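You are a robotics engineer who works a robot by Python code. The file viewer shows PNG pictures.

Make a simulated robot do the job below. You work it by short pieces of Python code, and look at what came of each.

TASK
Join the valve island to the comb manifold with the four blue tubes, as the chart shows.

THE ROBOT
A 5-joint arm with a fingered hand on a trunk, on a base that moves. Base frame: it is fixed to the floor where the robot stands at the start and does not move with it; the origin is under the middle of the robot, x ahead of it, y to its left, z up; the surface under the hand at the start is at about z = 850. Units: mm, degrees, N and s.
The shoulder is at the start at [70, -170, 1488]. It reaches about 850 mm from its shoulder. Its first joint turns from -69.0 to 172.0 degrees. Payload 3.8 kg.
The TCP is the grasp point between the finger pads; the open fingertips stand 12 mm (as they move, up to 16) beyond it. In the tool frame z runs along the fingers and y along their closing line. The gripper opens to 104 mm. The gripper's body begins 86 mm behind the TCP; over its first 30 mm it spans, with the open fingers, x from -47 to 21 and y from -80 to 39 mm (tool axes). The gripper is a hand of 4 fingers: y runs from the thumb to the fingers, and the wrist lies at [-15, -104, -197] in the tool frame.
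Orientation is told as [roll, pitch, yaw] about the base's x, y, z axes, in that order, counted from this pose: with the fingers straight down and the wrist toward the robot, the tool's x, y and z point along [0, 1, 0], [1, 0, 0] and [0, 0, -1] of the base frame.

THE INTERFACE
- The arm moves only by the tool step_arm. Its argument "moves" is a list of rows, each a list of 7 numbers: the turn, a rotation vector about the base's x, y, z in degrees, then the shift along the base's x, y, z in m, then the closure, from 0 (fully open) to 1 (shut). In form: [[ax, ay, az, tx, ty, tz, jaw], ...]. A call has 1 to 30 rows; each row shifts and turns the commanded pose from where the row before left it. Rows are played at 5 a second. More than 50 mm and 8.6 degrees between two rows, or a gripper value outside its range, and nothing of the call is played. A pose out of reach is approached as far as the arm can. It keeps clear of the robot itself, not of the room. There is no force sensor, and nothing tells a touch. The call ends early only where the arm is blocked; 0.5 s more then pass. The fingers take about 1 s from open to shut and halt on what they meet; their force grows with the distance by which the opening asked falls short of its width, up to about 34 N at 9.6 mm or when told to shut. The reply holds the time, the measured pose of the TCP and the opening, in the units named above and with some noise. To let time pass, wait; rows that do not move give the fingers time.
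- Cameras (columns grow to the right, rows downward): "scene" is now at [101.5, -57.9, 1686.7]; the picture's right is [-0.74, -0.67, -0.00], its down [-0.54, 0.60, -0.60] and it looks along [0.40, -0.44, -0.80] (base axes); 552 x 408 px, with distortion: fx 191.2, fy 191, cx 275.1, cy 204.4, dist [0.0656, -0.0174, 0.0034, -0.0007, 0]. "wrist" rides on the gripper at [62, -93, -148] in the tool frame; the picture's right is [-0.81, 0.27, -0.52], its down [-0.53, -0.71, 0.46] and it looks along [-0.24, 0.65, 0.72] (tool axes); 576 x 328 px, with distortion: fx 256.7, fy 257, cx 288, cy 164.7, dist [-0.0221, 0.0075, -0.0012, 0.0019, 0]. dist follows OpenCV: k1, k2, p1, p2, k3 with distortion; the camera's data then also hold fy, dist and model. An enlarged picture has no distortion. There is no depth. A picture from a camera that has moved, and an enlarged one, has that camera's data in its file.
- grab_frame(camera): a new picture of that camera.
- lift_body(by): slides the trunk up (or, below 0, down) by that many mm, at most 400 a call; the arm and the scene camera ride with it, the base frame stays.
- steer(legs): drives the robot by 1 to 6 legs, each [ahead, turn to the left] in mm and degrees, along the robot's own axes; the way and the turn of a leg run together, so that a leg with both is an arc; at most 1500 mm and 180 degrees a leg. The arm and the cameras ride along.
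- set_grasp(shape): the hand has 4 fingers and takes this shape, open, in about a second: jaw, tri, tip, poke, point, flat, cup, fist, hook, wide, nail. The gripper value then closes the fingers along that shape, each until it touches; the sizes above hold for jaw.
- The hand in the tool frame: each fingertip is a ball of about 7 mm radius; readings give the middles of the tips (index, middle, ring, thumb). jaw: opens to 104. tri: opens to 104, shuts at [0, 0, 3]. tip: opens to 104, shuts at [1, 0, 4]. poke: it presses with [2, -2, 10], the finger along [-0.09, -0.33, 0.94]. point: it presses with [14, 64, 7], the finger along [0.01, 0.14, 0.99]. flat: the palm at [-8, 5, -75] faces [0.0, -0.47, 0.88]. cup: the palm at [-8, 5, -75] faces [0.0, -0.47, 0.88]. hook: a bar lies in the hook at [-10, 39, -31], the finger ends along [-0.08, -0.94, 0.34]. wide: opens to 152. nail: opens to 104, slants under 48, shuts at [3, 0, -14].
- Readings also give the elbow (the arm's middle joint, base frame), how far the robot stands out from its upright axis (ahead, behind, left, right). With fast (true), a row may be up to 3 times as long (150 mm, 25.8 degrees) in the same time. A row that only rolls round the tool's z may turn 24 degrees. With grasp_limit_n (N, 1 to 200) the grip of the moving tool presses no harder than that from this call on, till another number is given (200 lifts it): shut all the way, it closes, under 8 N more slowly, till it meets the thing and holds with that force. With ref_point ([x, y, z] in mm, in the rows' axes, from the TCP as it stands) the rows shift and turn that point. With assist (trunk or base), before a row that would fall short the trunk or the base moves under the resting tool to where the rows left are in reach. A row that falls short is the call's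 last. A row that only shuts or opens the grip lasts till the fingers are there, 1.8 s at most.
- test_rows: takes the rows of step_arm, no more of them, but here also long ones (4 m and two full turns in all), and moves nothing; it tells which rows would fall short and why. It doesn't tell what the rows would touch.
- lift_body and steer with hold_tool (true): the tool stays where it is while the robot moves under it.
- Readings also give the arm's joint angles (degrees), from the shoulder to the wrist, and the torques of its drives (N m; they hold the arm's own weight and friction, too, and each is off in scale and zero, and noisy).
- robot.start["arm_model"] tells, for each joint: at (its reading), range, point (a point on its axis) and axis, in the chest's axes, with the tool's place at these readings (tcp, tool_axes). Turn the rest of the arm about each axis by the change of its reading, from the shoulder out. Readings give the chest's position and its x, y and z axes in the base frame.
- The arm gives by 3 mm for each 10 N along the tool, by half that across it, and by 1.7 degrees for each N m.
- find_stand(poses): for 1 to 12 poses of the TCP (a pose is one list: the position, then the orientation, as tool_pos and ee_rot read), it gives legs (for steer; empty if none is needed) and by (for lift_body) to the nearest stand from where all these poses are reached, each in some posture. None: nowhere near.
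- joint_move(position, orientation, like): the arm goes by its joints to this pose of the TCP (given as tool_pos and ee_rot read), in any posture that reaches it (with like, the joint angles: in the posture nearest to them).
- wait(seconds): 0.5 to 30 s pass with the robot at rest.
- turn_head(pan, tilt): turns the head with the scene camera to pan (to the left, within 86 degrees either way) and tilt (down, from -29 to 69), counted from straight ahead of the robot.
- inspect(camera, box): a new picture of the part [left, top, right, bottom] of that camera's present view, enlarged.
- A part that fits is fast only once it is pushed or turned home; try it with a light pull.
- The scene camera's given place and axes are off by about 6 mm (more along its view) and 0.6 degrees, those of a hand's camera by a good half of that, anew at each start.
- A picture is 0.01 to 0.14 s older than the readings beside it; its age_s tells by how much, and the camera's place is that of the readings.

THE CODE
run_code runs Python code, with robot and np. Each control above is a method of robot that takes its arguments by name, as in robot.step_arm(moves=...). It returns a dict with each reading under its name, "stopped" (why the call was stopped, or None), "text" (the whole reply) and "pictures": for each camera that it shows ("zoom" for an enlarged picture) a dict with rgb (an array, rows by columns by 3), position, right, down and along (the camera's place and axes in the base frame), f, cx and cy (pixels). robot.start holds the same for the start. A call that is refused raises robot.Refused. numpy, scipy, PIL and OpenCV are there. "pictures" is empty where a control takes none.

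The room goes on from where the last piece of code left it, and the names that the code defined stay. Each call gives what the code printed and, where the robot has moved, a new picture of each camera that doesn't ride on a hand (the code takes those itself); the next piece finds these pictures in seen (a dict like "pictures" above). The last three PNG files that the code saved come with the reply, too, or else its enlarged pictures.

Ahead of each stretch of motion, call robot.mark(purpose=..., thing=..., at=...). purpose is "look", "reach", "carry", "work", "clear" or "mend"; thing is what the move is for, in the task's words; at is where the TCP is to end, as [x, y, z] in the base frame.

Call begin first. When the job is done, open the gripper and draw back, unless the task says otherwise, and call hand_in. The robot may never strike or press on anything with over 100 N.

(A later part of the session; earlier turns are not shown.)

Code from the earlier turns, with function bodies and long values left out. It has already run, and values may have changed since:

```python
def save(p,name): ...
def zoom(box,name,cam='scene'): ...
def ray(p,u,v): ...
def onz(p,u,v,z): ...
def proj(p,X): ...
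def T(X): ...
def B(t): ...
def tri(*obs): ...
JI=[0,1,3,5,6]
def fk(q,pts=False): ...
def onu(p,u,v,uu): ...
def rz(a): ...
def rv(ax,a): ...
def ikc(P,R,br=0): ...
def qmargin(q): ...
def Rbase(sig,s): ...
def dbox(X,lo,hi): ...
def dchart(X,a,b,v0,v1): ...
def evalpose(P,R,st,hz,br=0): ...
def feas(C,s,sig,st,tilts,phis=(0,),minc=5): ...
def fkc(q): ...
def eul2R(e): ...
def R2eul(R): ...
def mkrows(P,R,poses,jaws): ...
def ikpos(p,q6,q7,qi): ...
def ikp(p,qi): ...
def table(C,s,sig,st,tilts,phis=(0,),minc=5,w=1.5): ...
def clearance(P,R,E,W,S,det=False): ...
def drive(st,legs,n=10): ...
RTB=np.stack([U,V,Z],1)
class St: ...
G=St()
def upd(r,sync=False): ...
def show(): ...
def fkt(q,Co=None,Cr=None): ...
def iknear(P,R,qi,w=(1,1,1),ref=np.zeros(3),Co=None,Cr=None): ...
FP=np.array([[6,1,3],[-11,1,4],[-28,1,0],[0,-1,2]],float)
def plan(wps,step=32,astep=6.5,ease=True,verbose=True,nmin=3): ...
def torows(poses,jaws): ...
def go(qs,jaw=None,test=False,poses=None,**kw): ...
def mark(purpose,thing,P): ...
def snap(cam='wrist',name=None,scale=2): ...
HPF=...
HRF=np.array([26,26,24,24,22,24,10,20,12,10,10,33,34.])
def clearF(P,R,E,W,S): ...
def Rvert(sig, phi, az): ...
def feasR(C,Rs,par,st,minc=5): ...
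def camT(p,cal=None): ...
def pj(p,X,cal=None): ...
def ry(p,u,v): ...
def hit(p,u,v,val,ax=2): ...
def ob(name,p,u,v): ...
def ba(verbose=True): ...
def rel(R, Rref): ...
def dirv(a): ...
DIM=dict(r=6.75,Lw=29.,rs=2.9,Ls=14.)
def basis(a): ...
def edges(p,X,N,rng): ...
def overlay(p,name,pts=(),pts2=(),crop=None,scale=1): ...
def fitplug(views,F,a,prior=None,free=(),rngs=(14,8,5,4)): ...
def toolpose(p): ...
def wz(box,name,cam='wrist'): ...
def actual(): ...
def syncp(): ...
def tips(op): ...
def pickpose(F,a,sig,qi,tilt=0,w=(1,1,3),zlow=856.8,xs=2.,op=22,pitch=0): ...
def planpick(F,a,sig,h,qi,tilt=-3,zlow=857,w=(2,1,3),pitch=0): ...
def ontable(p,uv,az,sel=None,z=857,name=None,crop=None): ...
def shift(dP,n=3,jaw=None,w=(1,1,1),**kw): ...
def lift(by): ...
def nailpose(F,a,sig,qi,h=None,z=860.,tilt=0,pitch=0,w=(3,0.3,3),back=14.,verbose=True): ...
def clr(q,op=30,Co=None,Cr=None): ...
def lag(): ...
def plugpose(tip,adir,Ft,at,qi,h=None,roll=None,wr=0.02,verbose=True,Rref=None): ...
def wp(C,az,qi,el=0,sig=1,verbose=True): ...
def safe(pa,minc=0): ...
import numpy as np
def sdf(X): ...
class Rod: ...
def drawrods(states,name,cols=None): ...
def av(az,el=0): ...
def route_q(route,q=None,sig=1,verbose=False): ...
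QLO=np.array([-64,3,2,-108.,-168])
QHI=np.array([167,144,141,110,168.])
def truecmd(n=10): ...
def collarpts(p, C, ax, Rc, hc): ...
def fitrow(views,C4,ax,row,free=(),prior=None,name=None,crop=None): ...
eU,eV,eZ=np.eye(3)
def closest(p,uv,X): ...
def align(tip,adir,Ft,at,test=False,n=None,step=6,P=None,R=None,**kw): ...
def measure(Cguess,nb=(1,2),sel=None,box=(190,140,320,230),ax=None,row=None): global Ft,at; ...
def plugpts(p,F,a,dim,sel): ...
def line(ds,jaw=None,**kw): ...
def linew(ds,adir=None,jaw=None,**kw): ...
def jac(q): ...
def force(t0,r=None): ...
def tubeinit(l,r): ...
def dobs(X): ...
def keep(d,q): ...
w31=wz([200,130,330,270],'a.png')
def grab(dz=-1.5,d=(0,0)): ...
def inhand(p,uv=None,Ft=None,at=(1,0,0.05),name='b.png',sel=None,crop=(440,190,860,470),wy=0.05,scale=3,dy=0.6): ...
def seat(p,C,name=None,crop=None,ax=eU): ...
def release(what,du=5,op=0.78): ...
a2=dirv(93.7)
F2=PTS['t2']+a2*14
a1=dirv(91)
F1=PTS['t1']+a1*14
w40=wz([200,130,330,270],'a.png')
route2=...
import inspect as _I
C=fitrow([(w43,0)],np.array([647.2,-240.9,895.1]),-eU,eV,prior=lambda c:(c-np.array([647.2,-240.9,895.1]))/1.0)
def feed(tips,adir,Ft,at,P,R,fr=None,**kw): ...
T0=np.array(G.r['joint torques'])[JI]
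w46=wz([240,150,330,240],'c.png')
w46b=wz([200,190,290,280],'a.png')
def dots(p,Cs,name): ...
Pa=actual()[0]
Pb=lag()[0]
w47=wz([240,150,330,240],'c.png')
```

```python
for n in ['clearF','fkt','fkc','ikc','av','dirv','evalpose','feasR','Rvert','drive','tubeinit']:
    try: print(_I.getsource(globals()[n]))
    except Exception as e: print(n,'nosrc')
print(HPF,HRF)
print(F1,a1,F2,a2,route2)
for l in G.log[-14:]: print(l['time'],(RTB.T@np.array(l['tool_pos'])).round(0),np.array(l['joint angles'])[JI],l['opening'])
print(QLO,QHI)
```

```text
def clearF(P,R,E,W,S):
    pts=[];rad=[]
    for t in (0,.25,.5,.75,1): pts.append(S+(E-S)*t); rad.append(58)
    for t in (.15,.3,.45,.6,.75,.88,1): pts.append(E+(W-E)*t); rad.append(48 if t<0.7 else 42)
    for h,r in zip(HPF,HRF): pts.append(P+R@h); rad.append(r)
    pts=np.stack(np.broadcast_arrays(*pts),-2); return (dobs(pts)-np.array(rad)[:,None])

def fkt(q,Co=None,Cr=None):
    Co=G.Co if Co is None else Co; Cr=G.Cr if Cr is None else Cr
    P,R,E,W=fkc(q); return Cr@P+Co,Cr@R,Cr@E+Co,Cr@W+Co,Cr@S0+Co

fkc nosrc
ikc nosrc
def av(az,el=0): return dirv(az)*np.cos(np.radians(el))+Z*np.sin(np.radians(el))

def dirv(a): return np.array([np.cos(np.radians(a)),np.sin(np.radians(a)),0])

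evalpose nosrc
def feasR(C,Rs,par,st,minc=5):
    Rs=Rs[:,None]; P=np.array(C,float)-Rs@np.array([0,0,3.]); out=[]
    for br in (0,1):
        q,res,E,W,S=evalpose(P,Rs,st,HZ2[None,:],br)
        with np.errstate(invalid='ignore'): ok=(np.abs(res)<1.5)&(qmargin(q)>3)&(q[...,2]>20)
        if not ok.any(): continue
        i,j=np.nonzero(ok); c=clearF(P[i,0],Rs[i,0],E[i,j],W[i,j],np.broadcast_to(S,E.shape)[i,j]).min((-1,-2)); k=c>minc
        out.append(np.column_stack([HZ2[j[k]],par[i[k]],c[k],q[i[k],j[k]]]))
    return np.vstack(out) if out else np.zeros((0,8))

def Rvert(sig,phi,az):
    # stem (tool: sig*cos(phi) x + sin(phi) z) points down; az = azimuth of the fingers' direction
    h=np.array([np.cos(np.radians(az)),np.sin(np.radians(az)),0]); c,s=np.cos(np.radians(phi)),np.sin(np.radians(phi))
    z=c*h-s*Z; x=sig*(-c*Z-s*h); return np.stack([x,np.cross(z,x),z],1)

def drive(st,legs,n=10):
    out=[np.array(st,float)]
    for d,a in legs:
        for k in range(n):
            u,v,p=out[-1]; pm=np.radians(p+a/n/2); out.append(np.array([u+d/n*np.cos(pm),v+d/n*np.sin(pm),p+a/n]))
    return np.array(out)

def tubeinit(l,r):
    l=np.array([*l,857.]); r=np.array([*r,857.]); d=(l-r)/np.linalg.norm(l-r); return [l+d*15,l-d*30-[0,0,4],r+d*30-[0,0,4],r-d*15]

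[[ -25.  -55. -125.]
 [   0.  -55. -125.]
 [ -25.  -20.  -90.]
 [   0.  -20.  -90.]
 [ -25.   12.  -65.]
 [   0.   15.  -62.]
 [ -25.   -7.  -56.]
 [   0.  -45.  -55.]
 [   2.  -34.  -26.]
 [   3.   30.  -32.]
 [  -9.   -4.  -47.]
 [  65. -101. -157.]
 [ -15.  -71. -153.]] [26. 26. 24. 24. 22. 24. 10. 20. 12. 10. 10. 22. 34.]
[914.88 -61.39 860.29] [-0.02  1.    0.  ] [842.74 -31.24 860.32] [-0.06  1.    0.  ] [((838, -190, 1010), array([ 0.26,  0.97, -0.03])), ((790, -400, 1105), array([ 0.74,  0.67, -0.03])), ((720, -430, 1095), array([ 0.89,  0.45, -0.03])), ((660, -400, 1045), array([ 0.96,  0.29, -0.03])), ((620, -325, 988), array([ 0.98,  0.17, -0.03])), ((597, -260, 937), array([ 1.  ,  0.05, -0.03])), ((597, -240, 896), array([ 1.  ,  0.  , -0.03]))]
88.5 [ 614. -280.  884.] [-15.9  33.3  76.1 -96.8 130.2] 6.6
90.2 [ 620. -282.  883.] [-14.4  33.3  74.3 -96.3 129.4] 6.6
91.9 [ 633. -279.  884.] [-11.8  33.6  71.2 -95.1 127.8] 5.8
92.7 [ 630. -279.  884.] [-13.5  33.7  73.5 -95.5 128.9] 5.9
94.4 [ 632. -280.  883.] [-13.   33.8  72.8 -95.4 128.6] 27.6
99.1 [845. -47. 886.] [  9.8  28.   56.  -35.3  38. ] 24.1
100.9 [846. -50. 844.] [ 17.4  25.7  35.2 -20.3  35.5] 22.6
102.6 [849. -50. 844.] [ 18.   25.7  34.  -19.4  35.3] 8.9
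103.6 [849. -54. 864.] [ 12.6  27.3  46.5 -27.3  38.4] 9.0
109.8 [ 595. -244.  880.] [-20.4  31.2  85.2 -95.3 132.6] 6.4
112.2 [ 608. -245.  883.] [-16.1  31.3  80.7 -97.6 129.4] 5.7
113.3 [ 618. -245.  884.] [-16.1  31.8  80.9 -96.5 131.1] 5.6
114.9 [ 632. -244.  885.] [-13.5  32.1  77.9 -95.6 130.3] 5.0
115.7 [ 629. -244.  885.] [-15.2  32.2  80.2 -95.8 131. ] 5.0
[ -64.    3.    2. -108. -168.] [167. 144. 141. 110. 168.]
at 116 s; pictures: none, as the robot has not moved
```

```python
qi=np.array([18,25.7,34,-19.4,35.3])
Co0=G.Co.copy(); G.Co[:2]=[158.7,8.5]
for h in (1488,1460,1440,1430,1420,1410,1400,1380):
    for tl in (-6,-12,-18):
        print(h,tl,end=' '); q=nailpose(F1,a1,1,qi,h=h,z=856,tilt=tl,w=(3,.1,3),back=15)
G.Co=Co0
```

```text
1488 -6 q [ 30.2  27.3  10.9   2.2 -11.7] miss 30.17 tilt,pitch,yaw [ -4.2 -31.6 -36.9] clear [34.1 21.   3. ]
1488 -12 q [ 30.2  27.3  10.8   2.2 -10.7] miss 30.19 tilt,pitch,yaw [ -4.6 -30.9 -36.1] clear [33.8 21.   3. ]
1488 -18 q [30.2 27.4 10.8  2.2 -9.8] miss 30.21 tilt,pitch,yaw [ -5.  -30.3 -35.5] clear [33.5 21.   3. ]
1460 -6 q [31.5 28.7 10.8  0.2  9.9] miss 10.6 tilt,pitch,yaw [-11.  -17.1 -19.5] clear [15. 21.  3.]
1460 -12 q [31.5 28.7 10.8  0.3 10.8] miss 10.62 tilt,pitch,yaw [-11.3 -16.5 -18.9] clear [14.9 21.   3. ]
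1460 -18 q [31.4 28.7 10.8  0.4 11.4] miss 10.64 tilt,pitch,yaw [-11.5 -16.1 -18.5] clear [14.8 21.   3. ]
1440 -6 q [ 35.4  29.6  11.  -12.7  27.7] miss 0.0 tilt,pitch,yaw [-6.1 -5.6  0. ] clear [ 2.1 21.   3. ]
1440 -12 q [26.9 30.1 21.8 -9.4 34.9] miss 0.0 tilt,pitch,yaw [-12.   -1.1   0. ] clear [ 4.4 21.   3. ]
1440 -18 q [26.9 30.2 16.   3.8 38. ] miss 0.0 tilt,pitch,yaw [-18.    4.2  -0. ] clear [ 7. 21.  3.]
1430 -6 q [ 27.6  30.3  27.5 -23.   31. ] miss 0.0 tilt,pitch,yaw [-6.  -6.6  0. ] clear [ 2. 21.  3.]
1430 -12 q [ 22.6  30.9  31.2 -15.4  37. ] miss 0.0 tilt,pitch,yaw [-12.   -1.5   0. ] clear [ 4.4 21.   3. ]
1430 -18 q [20.7 31.2 28.7 -3.4 41.5] miss 0.0 tilt,pitch,yaw [-18.    4.6  -0. ] clear [ 7. 21.  3.]
1420 -6 q [ 24.8  30.9  34.3 -27.7  32. ] miss 0.0 tilt,pitch,yaw [-6.  -7.3  0. ] clear [ 2. 21.  3.]
1420 -12 q [ 20.1  31.6  37.5 -19.6  38.2] miss 0.0 tilt,pitch,yaw [-12.  -2.   0.] clear [ 4.4 21.   3. ]
1420 -18 q [17.6 32.1 35.7 -7.8 43.4] miss 0.0 tilt,pitch,yaw [-18.    4.5  -0. ] clear [ 7. 21.  3.]
1410 -6 q [ 22.8  31.5  39.5 -31.5  32.7] miss 0.0 tilt,pitch,yaw [-6. -8.  0.] clear [ 2. 21.  3.]
1410 -12 q [ 18.2  32.3  42.4 -23.3  39. ] miss 0.0 tilt,pitch,yaw [-12.   -2.5   0. ] clear [ 4.4 21.   3. ]
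1410 -18 q [ 15.3  33.   41.2 -11.5  44.7] miss 0.0 tilt,pitch,yaw [-18.    4.2  -0. ] clear [ 7. 21.  3.]
1400 -6 q [ 21.4  32.1  43.8 -34.9  33.1] miss 0.0 tilt,pitch,yaw [-6.  -8.7  0. ] clear [ 2. 21.  3.]
1400 -12 q [ 16.7  33.   46.7 -26.5  39.7] miss 0.0 tilt,pitch,yaw [-12.   -3.1   0. ] clear [ 4.4 21.   3. ]
1400 -18 q [ 13.4  33.8  45.8 -14.8  45.8] miss 0.0 tilt,pitch,yaw [-18.    3.9  -0. ] clear [ 7. 21.  3.]
1380 -6 q [ 19.3  33.2  50.9 -40.8  33.6] miss 0.0 tilt,pitch,yaw [ -6. -10.   0.] clear [ 2. 21.  3.]
1380 -12 q [ 14.5  34.3  53.8 -32.5  40.5] miss 0.0 tilt,pitch,yaw [-12.   -4.4   0. ] clear [ 4.4 21.   3. ]
1380 -18 q [ 10.6  35.4  53.6 -20.8  47.4] miss 0.0 tilt,pitch,yaw [-18.    2.9  -0. ] clear [ 7. 21.  3.]
at 116 s; pictures: none, as the robot has not moved
```

```python
release('blue tube coupling in valve 2',du=6.5)
qA=keep((-4,2,22),G.q)
Cl=G.Co.copy(); Cl[2]=1426
qg1=nailpose(F1,a1,1,np.array([25,30.5,32,-22,34]),h=1426,z=856+42,tilt=-8,w=(3,.1,3),back=15)
print(fkt(qg1)[0])
qB=wp((632,-232,985),8,qA); qC=wp((740,-160,1015),45,qB); qD=wp((860,-95,990),82,qg1)
pa=plan([qA,qB,qC,qD,qg1],step=36)
print([tuple(np.round(clr(q,22),0)) for q in pa])
```

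```text
t 118.1 stopped None | TCP [ 630.6 -245.8  887.4] cmd [ 628.8 -242.9  883.4] rot err [-0.27 -0.22 -0.14] | open 23.1 
 q [-14.5  32.4  79.3 -96.1 130.5] tq [ 1.15  9.59  2.99  0.04 -0.03] stand [158.5   8.6  40.3] h 1488.3 
 tips [[2.2, 19.2, -13.3], [-8.9, -3.9, -47.2], [-24.5, -7.5, -54.4], [1.8, -19.2, -15.5]]
actual-cmd [ 0.24 -3.03  3.04] tip heights [902.2 899.2]
q [ 18.   33.2  50.7 -37.1  35.7] miss 0.0 tilt,pitch,yaw [-8.  -8.1  0. ] clear [ 2.8 21.   3. ]
[918.01 -80.69 946.93]
(632, -232, 985) 8 q [ -23.   39.  102. -108.  129.] miss 0.0 rel [-11.   0.  -0.] clear [45. 26.  5.]
(740, -160, 1015) 45 q [-16.  44. 102. -87.  98.] miss 0.0 rel [-6. -0.  0.] clear [72. 26.  5.]
(860, -95, 990) 82 q [ -0.  39.  77. -48.  59.] miss 0.0 rel [-10.  -0.   0.] clear [59. 21.  3.]
rows 20 min clearance [ 2.8 21.   3. ] at row 19 joint margin 0.2
[(np.float64(16.0), np.float64(17.0), np.float64(5.0)), (np.float64(24.0), np.float64(19.0), np.float64(5.0)), (np.float64(35.0), np.float64(25.0), np.float64(5.0)), (np.float64(45.0), np.float64(26.0), np.float64(5.0)), (np.float64(47.0), np.float64(26.0), np.float64(5.0)), (np.float64(49.0), np.float64(26.0), np.float64(5.0)), (np.float64(54.0), np.float64(26.0), np.float64(5.0)), (np.float64(61.0), np.float64(26.0), np.float64(5.0)), (np.float64(67.0), np.float64(25.0), np.float64(5.0)), (np.float64(75.0), np.float64(26.0), np.float64(5.0)), (np.float64(75.0), np.float64(6.0), np.float64(0.0)), (np.float64(72.0), np.float64(6.0), np.float64(0.0)), (np.float64(69.0), np.float64(6.0), np.float64(0.0)), (np.float64(68.0), np.float64(6.0), np.float64(0.0)), (np.float64(65.0), np.float64(21.0), np.float64(3.0)), (np.float64(47.0), np.float64(21.0), np.float64(3.0)), (np.float64(29.0), np.float64(21.0), np.float64(3.0)), (np.float64(14.0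), np.float64(21.0), np.float64(3.0)), (np.float64(6.0), np.float64(21.0), np.float64(3.0)), (np.float64(3.0), np.float64(21.0), np.float64(3.0))]
at 118 s; pictures: scene
```

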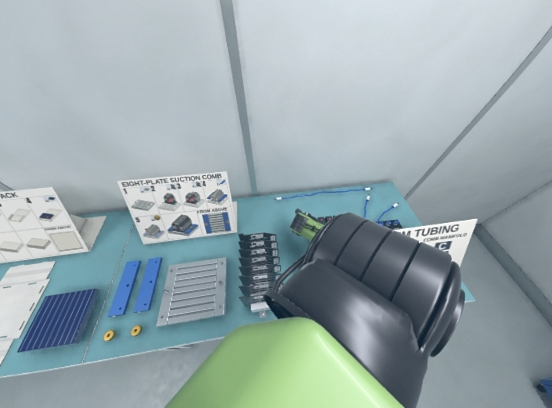

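```python
w48=wz([220,140,380,290],'c.png'); lag()
```

```text
actual-cmd [ 0.24 -3.03  3.04] tip heights [902.2 899.2]
at 118 s; pictures: c.png
```

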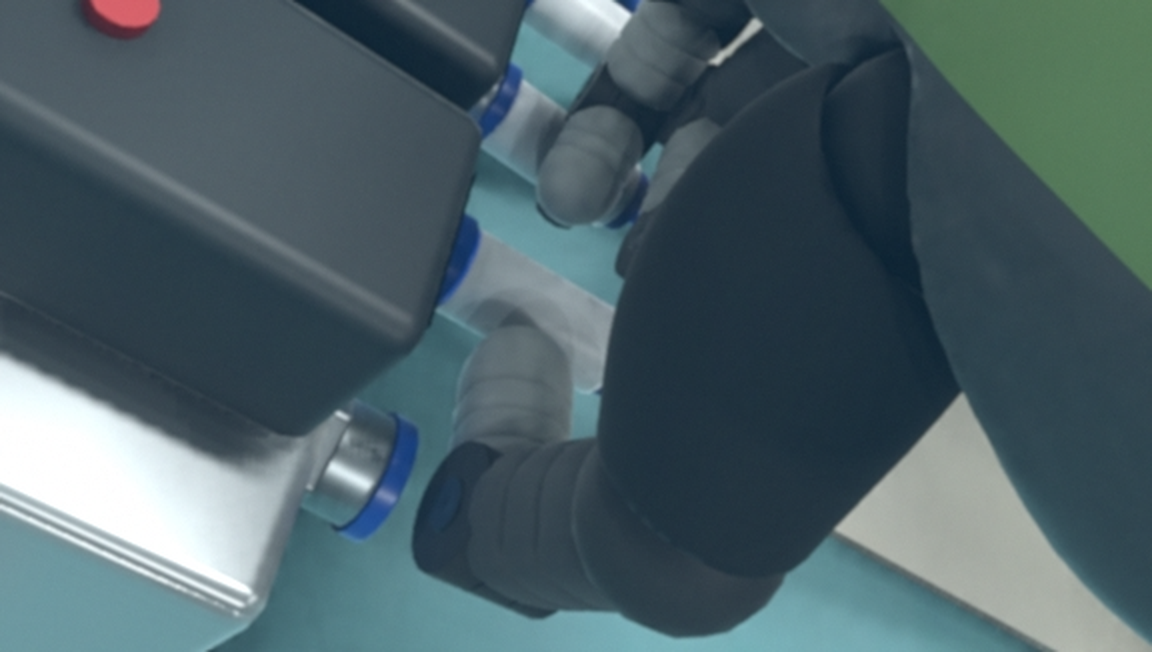

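```python
qg1=nailpose(F1+[-14,0,0],a1,1,np.array([25,30.5,32,-22,34]),h=1426,z=856+42,tilt=-8,w=(3,.1,3),back=15)
qB=wp((632,-232,975),6,qA); qC=wp((735,-160,1010),45,qB); qD=wp((850,-95,990),80,qg1)
pa=plan([qA,qB,qC,qD,qg1],step=36)
mark('reach','last blue tube, valve end',fkt(qg1)[0]-[0,0,62])
r=go(pa,jaw=0.8)
if r and not r['stopped']:
    lift(-62)
    w49=wz([180,140,330,290],'c.png'); snap('wrist','a.png')
```

```text
q [ 14.2  33.6  56.3 -39.4  38. ] miss 0.0 tilt,pitch,yaw [-8.  -7.8  0. ] clear [16.8 21.   3. ]
(632, -232, 975) 6 q [ -22.   38.  100. -107.  129.] miss 0.0 rel [-11.   0.  -0.] clear [38. 26.  5.]
(735, -160, 1010) 45 q [-17.  44. 102. -86.  98.] miss 0.0 rel [-5. -0.  0.] clear [67. 25.  5.]
(850, -95, 990) 80 q [ -1.  39.  79. -51.  61.] miss 0.0 rel [-9. -0.  0.] clear [69. 21.  3.]
rows 20 min clearance [15.4 17.   5. ] at row 0 joint margin 0.9
t 123.0 stopped None | TCP [904.2 -84.2 945.6] cmd [904.  -80.6 946.9] rot err [ 0.27 -0.39  0.04] | open 22.3 
 q [ 13.7  33.9  56.2 -38.3  38.6] tq [11.37 13.21  5.42  0.34  0.04] stand [158.9   7.5  40.3] h 1486.9 
 tips [[1.8, 18.4, -14.4], [-8.9, -3.9, -47.2], [-24.5, -7.5, -54.4], [1.8, -19.2, -15.5]]
t 124.3 stopped None | TCP [905.9 -84.1 884. ] cmd [904.7 -85.1 885.1] rot err [0.07 0.17 0.15] | open 22.3 
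 q [ 14.   33.9  55.9 -38.6  38.1] tq [12.58 12.38  5.03  0.41 -0.04] stand [159.5   8.1  40.3] h 1427.3 
 tips [[1.8, 18.4, -14.4], [-8.9, -3.9, -47.2], [-24.5, -7.5, -54.4], [1.8, -19.2, -15.5]]
at 124 s; pictures: scene, c.png, a.png
```

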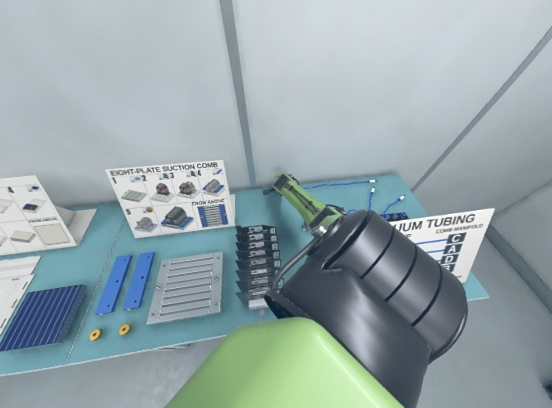

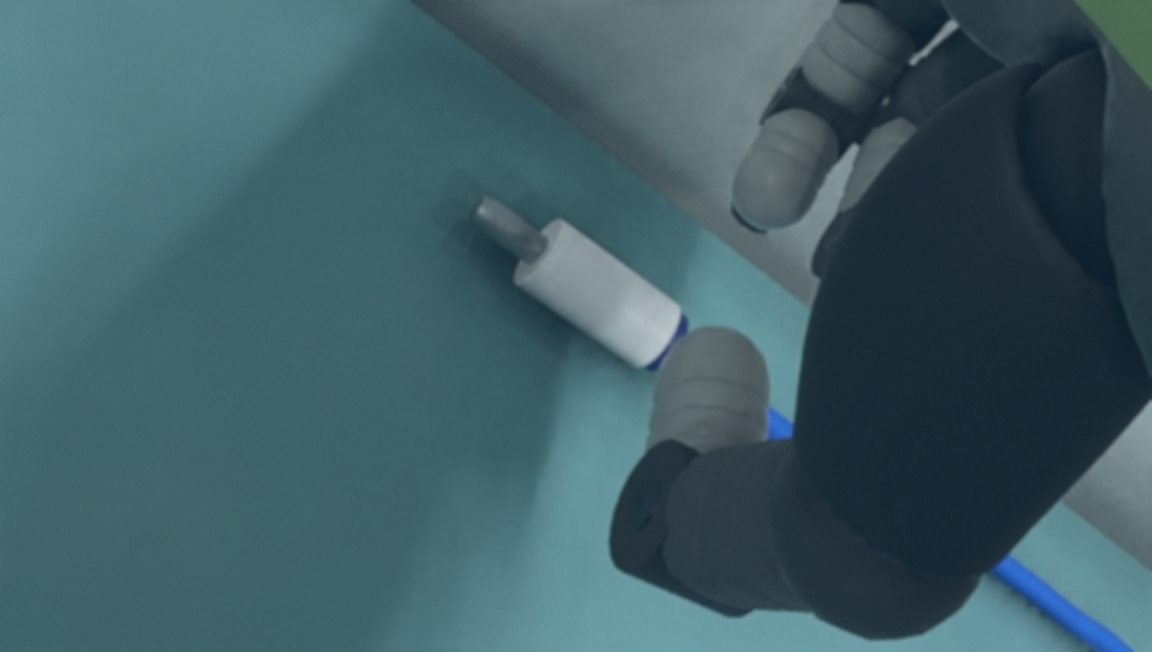

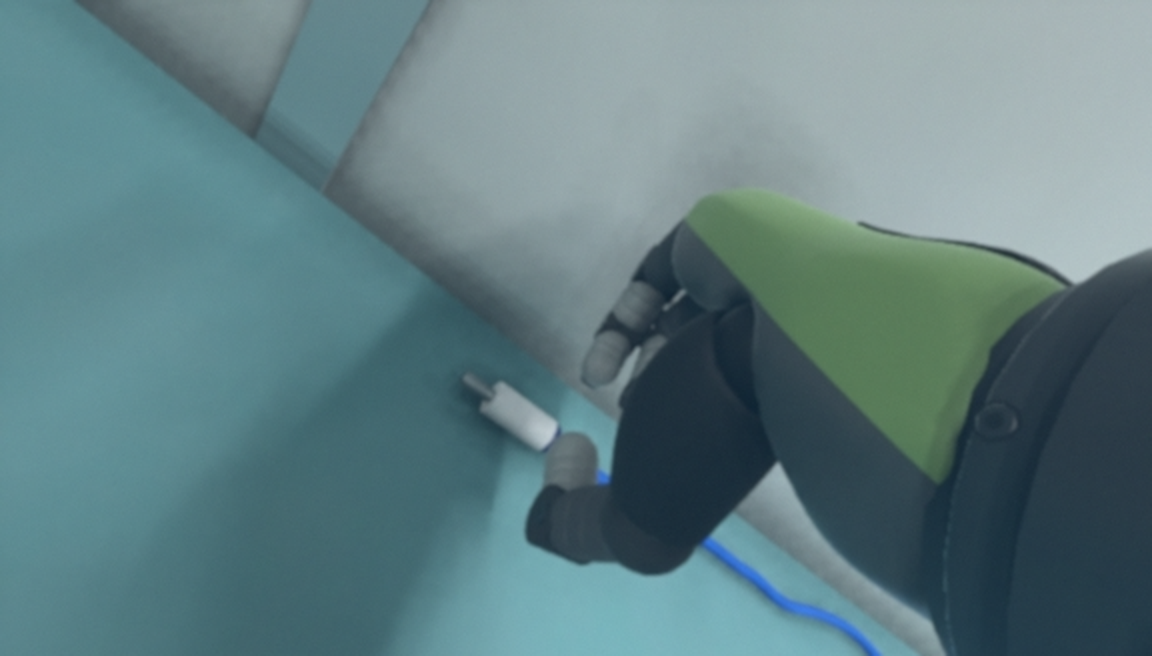

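```python
F,a=ontable(w49,(535,250),91,dict(wa=(-24,-1.5),wb=(-24,-1.5)),z=858.5,name='b.png',crop=(420,150,800,450))
print('edge',[hit(w49,*uv,850).round(1) for uv in [(412,0),(700,226),(810,305),(1150,562)]])
w49s=wz([100,0,240,110],'a.png'); s49=wz([205,110,285,200],'c.png','scene')
```

```text
face [918.4 -63.9 856.9] az 90.4 fit 0.15 | tool [24.8  9.9 26.8] [ 0.99  0.01 -0.14] | at z [917.1 -63.3 858.5]
edge [array([957. , -20.7, 850. ]), array([956.3, -98.9, 850. ]), array([ 957.9, -133.3,  850. ]), array([ 960. , -264.7,  850. ])]
at 124 s; pictures: b.png, a.png, c.png
```

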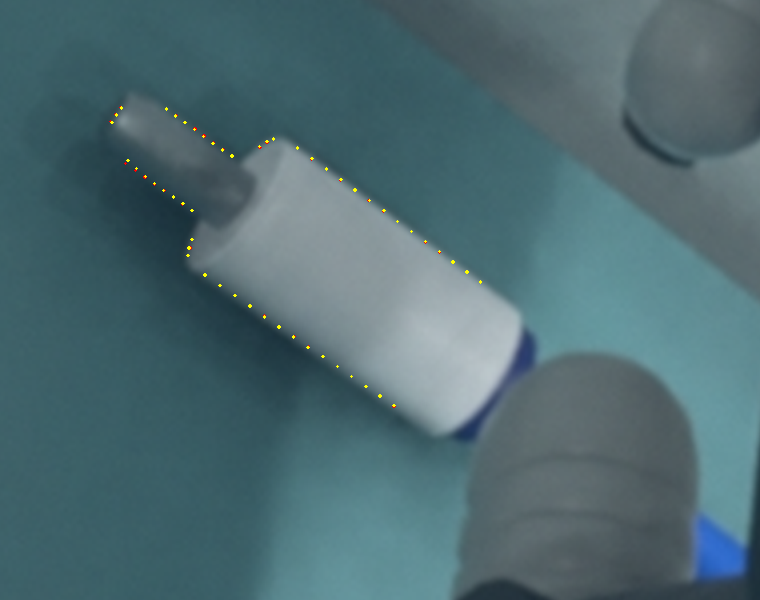

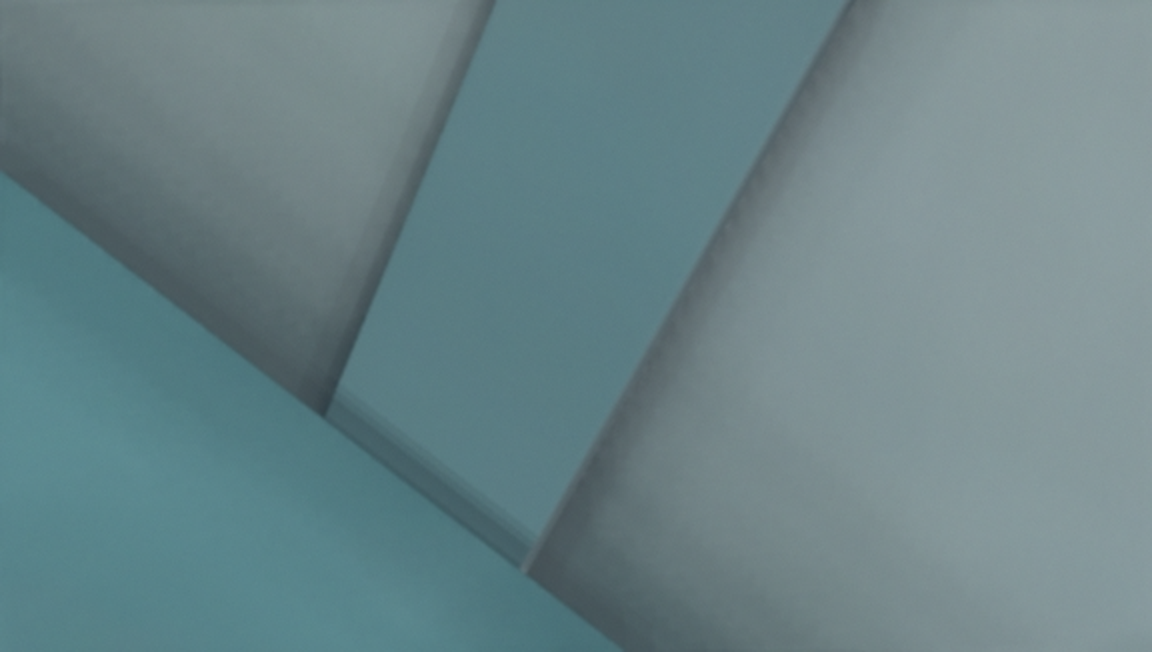

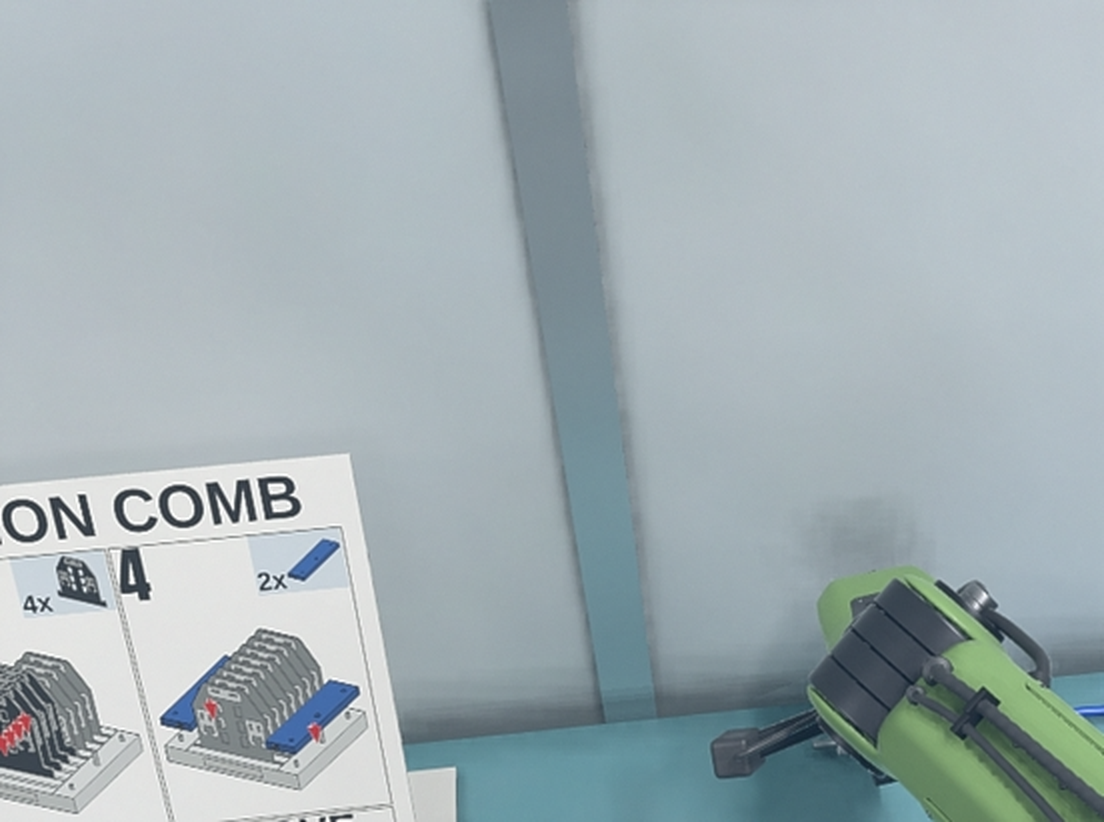

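```python
print([hit(w49s,*uv,850).round(1) for uv in [(326,416),(343,386),(522,572),(537,538)]])
F=hit(w49,*pj(w49,F),858.3); G.P=actual()[0]
qg=nailpose(F,a,1,G.q,z=856,tilt=-6.5,w=(3,.1,3),back=15)
mark('reach','last blue tube, valve end',fkt(qg)[0])
T0=np.array(G.r['joint torques'])[JI]
r=go(plan([qg],step=12)); lag(); force(T0)
w50=wz([220,160,350,260],'c.png')
```

```text
[array([957.2,  62.9, 850. ]), array([963.6,  65.2, 850. ]), array([956.5,  34.1, 850. ]), array([963.7,  36.4, 850. ])]
q [ 26.9  30.5  28.7 -23.3  32.2] miss 0.0 tilt,pitch,yaw [-6.5 -6.2  0. ] clear [-0. 21.  3.]
rows 7 min clearance [-0. 21.  3.] at row 6 joint margin 26.7
t 126.4 stopped None | TCP [919.5 -78.4 845. ] cmd [919.8 -82.2 842.4] rot err [0.15 0.01 0.08] | open 22.0 
 q [ 27.4  30.4  28.4 -23.2  32. ] tq [12.24  6.82  3.35  0.32  0.03] stand [155.9   7.1  40.3] h 1425.4 
 tips [[1.8, 18.4, -14.4], [-8.9, -3.9, -47.2], [-24.5, -7.5, -54.4], [1.5, -17.9, -16.5]]
actual-cmd [0.56 3.38 3.55] tip heights [862.1 860. ]
hand pushes with [ 0.7  4.8 -7.3] N; rest [ 0.96 -0.14 -0.98 -0.03 -0.01]
at 126 s; pictures: scene, c.png
```

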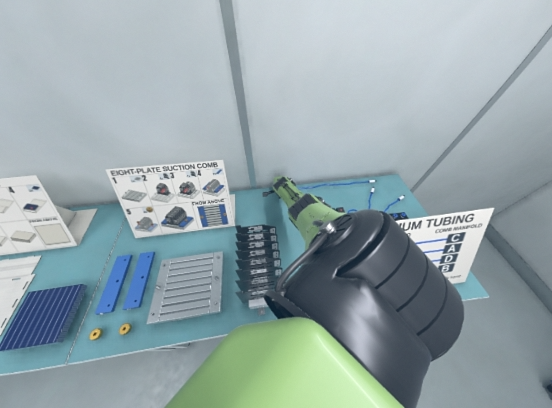

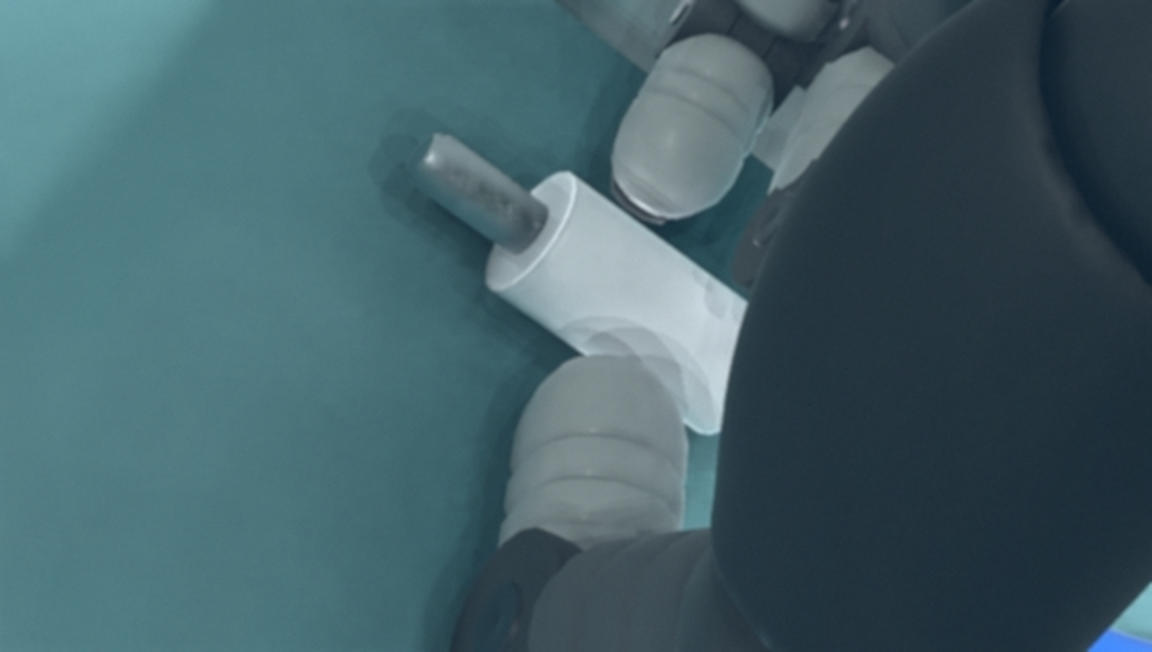

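```python
F_,a_=ontable(w50,(528,230),90.4,dict(wa=(-18,-1.5),wb=(-8,-1.5)),z=858.5,name='b.png',crop=(380,100,800,460))
P,R=w50['state']['P'],w50['state']['R']; Fq=R.T@(F_-P); aq=R.T@a_; print('mid',(Fq-aq*(Fq[0]-2.5)/aq[0]).round(1))
for l in G.log:
    if 100<l['time']<104 or 78<l['time']<84: print(l['time'],l['fingertips'][0],l['fingertips'][3],l['opening'])
for w in (w31,w40): 
    print(w['state']['P'],w['tips'][[0,3]])
```

```text
face [917.6 -62.5 859.6] az 93.8 fit 0.09 | tool [ 14.8  -1.1 -15.4] [ 0.98 -0.05 -0.17] | at z [918.6 -63.1 858.5]
mid [  2.5  -0.4 -13.3]
78.4 [2.6, 18.1, -12.7] [2.6, -18.8, -15.6] 20.0
79.6 [2.8, 11.7, -14.1] [2.4, -13.4, -15.2] 10.1
80.7 [2.9, 11.1, -13.3] [3.1, -12.9, -16.4] 8.5
100.9 [1.3, 17.6, -13.2] [3.8, -19.5, -15.8] 22.6
102.6 [3.3, 10.1, -14.5] [2.4, -12.8, -15.7] 8.9
103.6 [4.1, 11.1, -13.8] [2.4, -12.8, -15.7] 9.0
[ 821.21 -191.32  843.5 ] [[  2.6  18.1 -12.7]
 [  2.6 -18.8 -15.6]]
[849.71 -53.54 864.19] [[  4.1  11.1 -13.8]
 [  2.4 -12.8 -15.7]]
at 126 s; pictures: b.png
```

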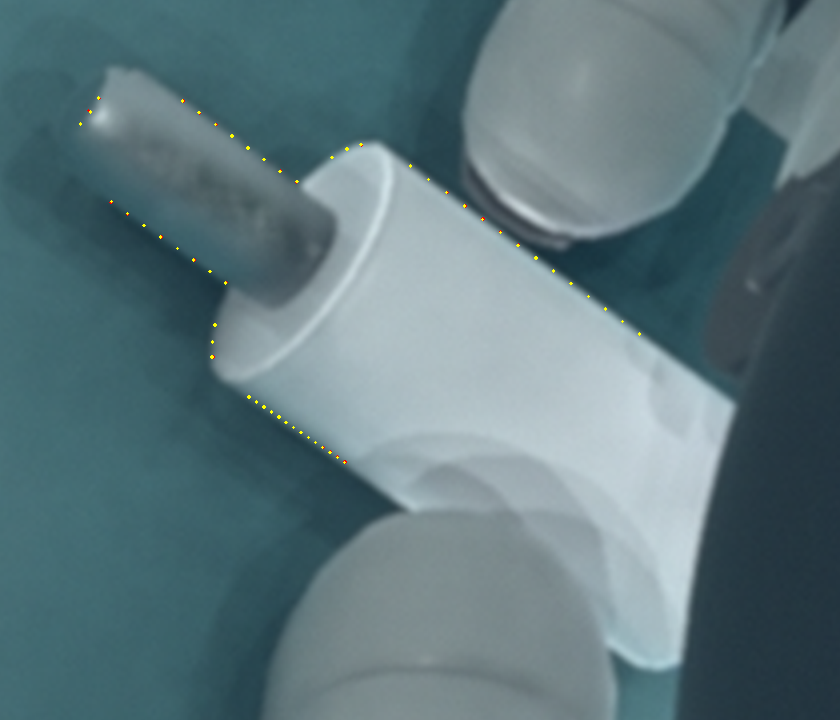

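```python
grab(-0.5,d=(0,-1))
mark('carry','last blue tube, valve end',G.P+[-8,-3,24])
r=shift([-8,-3,24],3); lag()
w51=wz([220,160,350,260],'c.png')
Ft,at=inhand(w51,None,(15.5,-1,-15),(1,0,-0.1),'b.png',sel=dict(wa=(-18,-1.5),wb=(-5,-1.5),sa=(3,11),sb=(3,11),tip=False),crop=(380,100,860,500),scale=2)
```

```text
t 128.1 stopped None | TCP [920.2 -79.5 842.1] cmd [919.8 -83.2 841.9] rot err [ 0.28 -0.17  0.12] | open 10.7 
 q [ 27.2  30.5  28.4 -22.9  32.2] tq [11.28 12.22  3.82  0.15  0.  ] stand [157.4   8.9  40.3] h 1425.4 
 tips [[2.7, 12.1, -14.2], [-8.0, -2.7, -54.3], [-24.9, -5.5, -62.3], [3.3, -13.5, -16.4]]
actual-cmd [0.56 3.15 2.06] tip heights [859.1 858.3]
t 129.3 stopped None | TCP [911.5 -84.1 864.1] cmd [911.8 -86.2 865.9] rot err [0.24 0.17 0.18] | open 9.8 
 q [ 18.6  32.4  45.9 -33.3  36.8] tq [13.63 12.42  4.83  0.43 -0.03] stand [159.1   7.9  40.3] h 1423.6 
 tips [[3.2, 10.7, -14.4], [-7.5, -3.2, -58.6], [-25.3, -5.1, -66.6], [1.8, -13.7, -16.2]]
actual-cmd [ 1.39  1.93 -1.89] tip heights [879.2 878. ]
in hand: face [ 15.34  -0.62 -15.43] axis [0.996, 0.022, -0.087] tip [ 28.79  -0.32 -16.61] mid [  2.5  -0.9 -14.3] r 7.0 2.98 fit 0.11 | world [911.  -67.2 877.4] [0.03, 0.999, -0.026]
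at 129 s; pictures: scene, c.png, b.png
```

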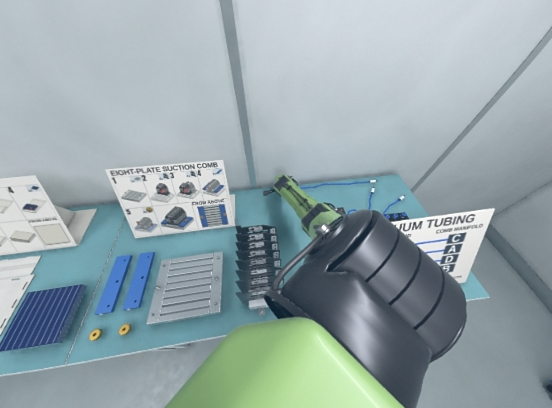

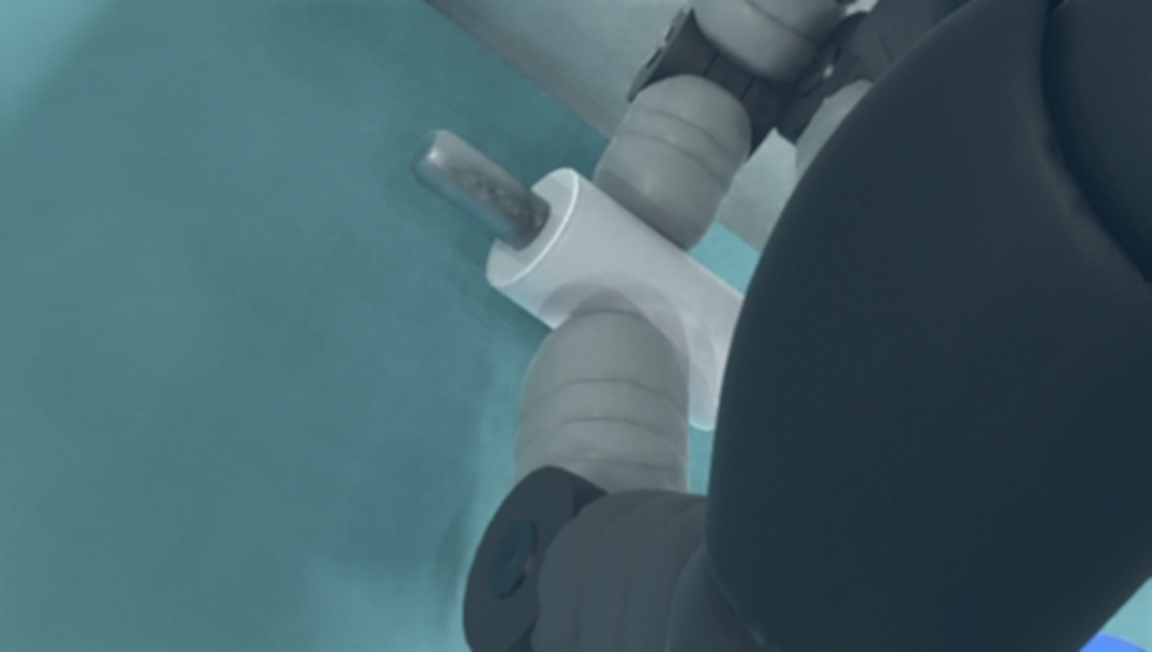

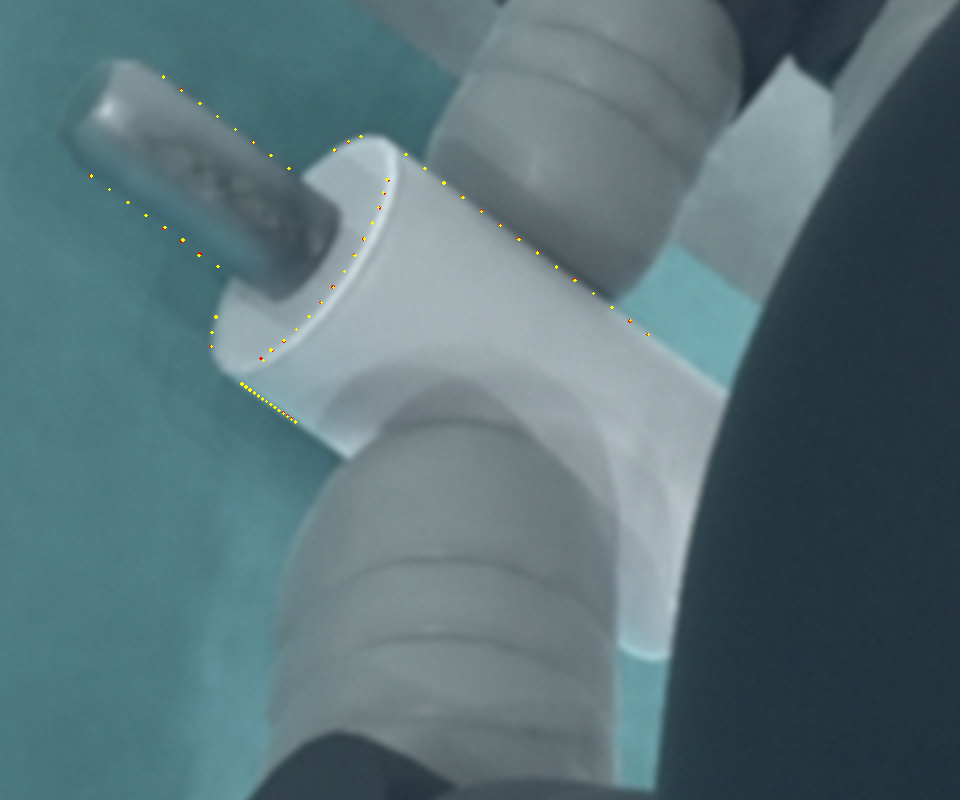

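```python
mark('carry','last blue tube, valve end',G.P+[0,0,64])
lift(64)
route1=[((880,-190,1020),av(76,-2)),((800,-400,1105),av(42,-2)),((720,-430,1095),av(27,-2)),((660,-400,1045),av(17,-2)),((620,-315,988),av(10,-2)),((597,-228,937),av(3,-2))]
qs=route_q(route1,verbose=True)
C1g=C+eV*36.3
qe=plugpose(C1g+[-20,0,0],eU,Ft,at,qs[-1])
pa=plan(qs+[qe],step=30)
go(pa,test=True)
```

```text
t 130.6 stopped None | TCP [910.9 -85.  925.6] cmd [912.5 -85.  927. ] rot err [-0.07  0.1   0.1 ] | open 9.8 
 q [ 18.3  32.5  46.2 -33.3  37. ] tq [12.29 13.4   5.51  0.35  0.04] stand [159.4   8.9  40.3] h 1488.0 
 tips [[3.2, 10.7, -14.4], [-7.5, -3.2, -58.6], [-25.3, -5.1, -66.6], [1.8, -13.7, -16.2]]
(880, -190, 1020) 76.0 q [ -8.  50.  76. -45.  72.] miss 0.0 rel [-15.  -0.   0.] clear [41. 21.  3.]
(800, -400, 1105) 42.0 q [-53.  80.  89. -74. 139.] miss 0.0 rel [-35.   0.  -0.] clear [99. 19.  4.]
(720, -430, 1095) 27.0 q [-52.  71.  94. -91. 142.] miss 0.0 rel [-40.   0.  -0.] clear [55. 11.  0.]
(660, -400, 1045) 17.0 q [-44.  59.  96. -97. 137.] miss 0.0 rel [-32.   0.  -0.] clear [25. 10.  0.]
(620, -315, 988) 10.0 q [ -33.   46.   99. -102.  132.] miss 0.0 rel [-19.   0.  -0.] clear [36.  8.  0.]
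(597, -228, 937) 3.0 q [ -23.   33.   97. -104.  131.] miss 0.0 rel [-8.  0. -0.] clear [58. 17.  5.]
q [-16.2  28.7  85.4 -99.3 128.1] miss 0.0 rel [-4.2 -5.1 -1.3] clear [39.8 17.   5. ]
rows 31 min clearance [ 9.4 21.   3. ] at row 0 joint margin 3.4
[ 5.8 33.1] every row is in reach
fingertips at the last pose, as now bent (base frame): [[464.0, -440.0, 899.0], [463.0, -421.0, 944.0], [448.0, -412.0, 952.0], [471.0, -417.0, 899.0]]
at 131 s; pictures: scene
```

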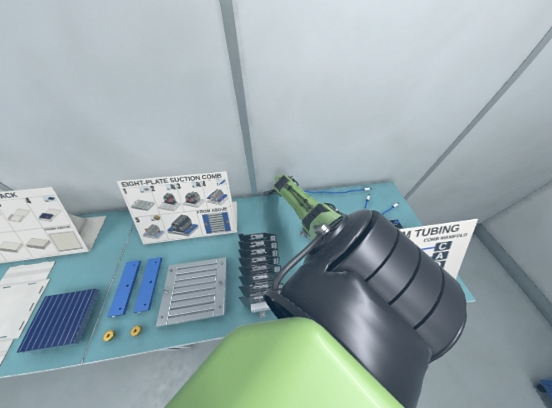

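```python
pa=plan(qs+[qe],step=32,astep=6.8); print(len(pa))
mark('carry','last blue tube, valve end',fkt(qe)[0])
r=go(pa,grasp_limit_n=12); lag()
w52=wz([170,130,320,230],'c.png'); snap('wrist','a.png')
```

```text
rows 29 min clearance [ 9.5 21.   3. ] at row 0 joint margin 3.4
29
t 136.9 stopped None | TCP [ 595.7 -206.5  881.2] cmd [ 597.3 -206.3  881.5] rot err [-0.02  0.1  -0.06] | open 6.2 
 q [-16.3  28.6  85.6 -99.6 128.1] tq [ 2.46  9.26  4.39 -0.29 -0.02] stand [159.    8.6  40.3] h 1488.0 
 tips [[3.8, 10.0, -12.7], [-7.5, -3.2, -58.6], [-25.3, -5.1, -66.6], [1.8, -13.7, -16.2]]
actual-cmd [-1.98 -0.14 -0.51] tip heights [893.9 895.9]
at 138 s; pictures: scene, c.png, a.png
```

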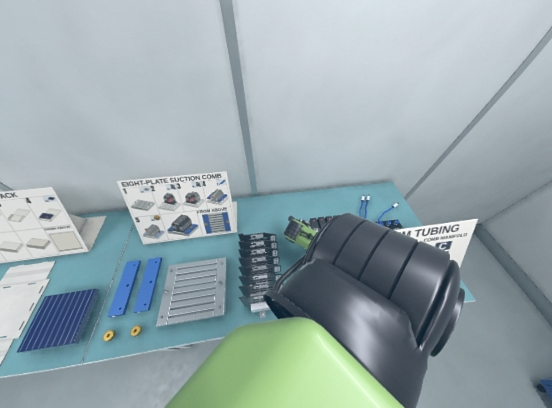

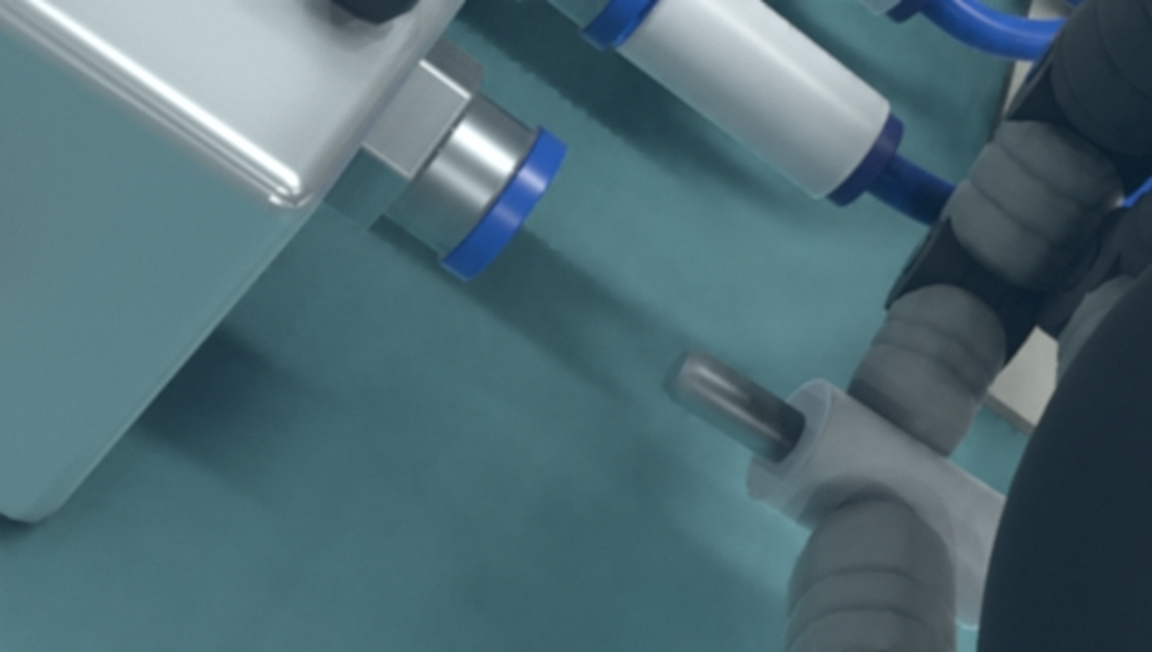

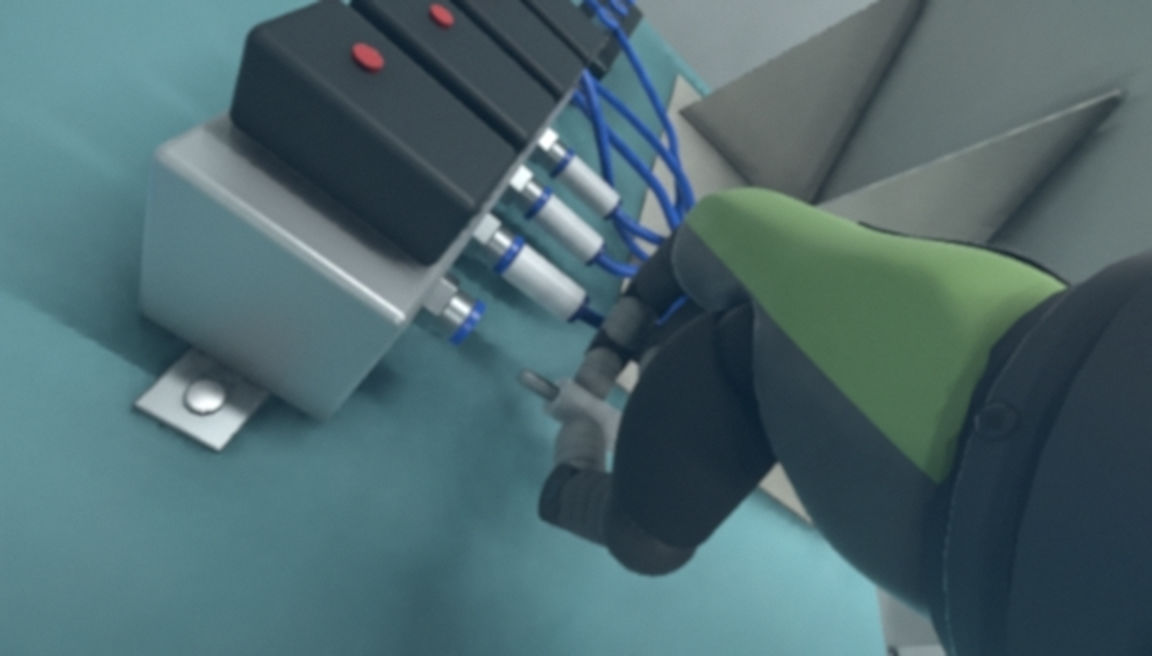

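```python
w52b=wz([200,60,330,190],'a.png'); w52c=wz([240,165,330,235],'c.png')
C=fitrow([(w52,0),(w52b,-1),(w52b,-2)],C1g,-eU,eV)
overlay(w52b,'a.png',np.vstack([pj(w52b,collarpts(w52b,C+eV*k*36.3,-eU,8,3)[0]) for k in (0,-1,-2,-3)]))
print(pj(w52c,closest(w52,(788,437),np.array([615,-204,894.]))))
Ft,at=inhand(w52c,pj(w52c,closest(w52,(788,437),np.array([615,-204,894.]))),None,(1,-0.02,-0.05),'b.png',sel=dict(wa=(-18,-1.5),wb=(-5,-1.5),sa=(3,11),sb=(3,11),tip=False),crop=None,scale=1)
P,R=w52['state']['P'],w52['state']['R']
def report(p,C,ax=eU):
    P,R=p['state']['P'],p['state']['R']; o,_=camT(p); los=(C-o); los-=ax*(los@ax); los/=np.linalg.norm(los); lat=np.cross(ax,los)
    d=P+R@(Ft+at*13.5)-C; print('tip-mouth',d.round(2),'across',round(d@lat,2),'along',round(d@los,2),'axis',(R@at).round(3).tolist())
report(w52,C)
```

```text
coupling [ 646.35 -205.05  894.93] {} fit 0.45
[504.4  303.58]
in hand: face [ 14.75  -2.01 -14.59] axis [0.993, -0.061, -0.1] tip [ 28.16  -2.84 -15.93] mid [  2.5  -1.2 -13.4] r 6.74 2.94 fit 0.11 | world [ 611.3 -203.4  893.8] [0.997, 0.083, 0.004]
tip-mouth [-21.65   3.12  -0.97] across 3.01 along -1.27 axis [0.997, 0.082, 0.004]
at 139 s; pictures: c.png, a.png, b.png
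```

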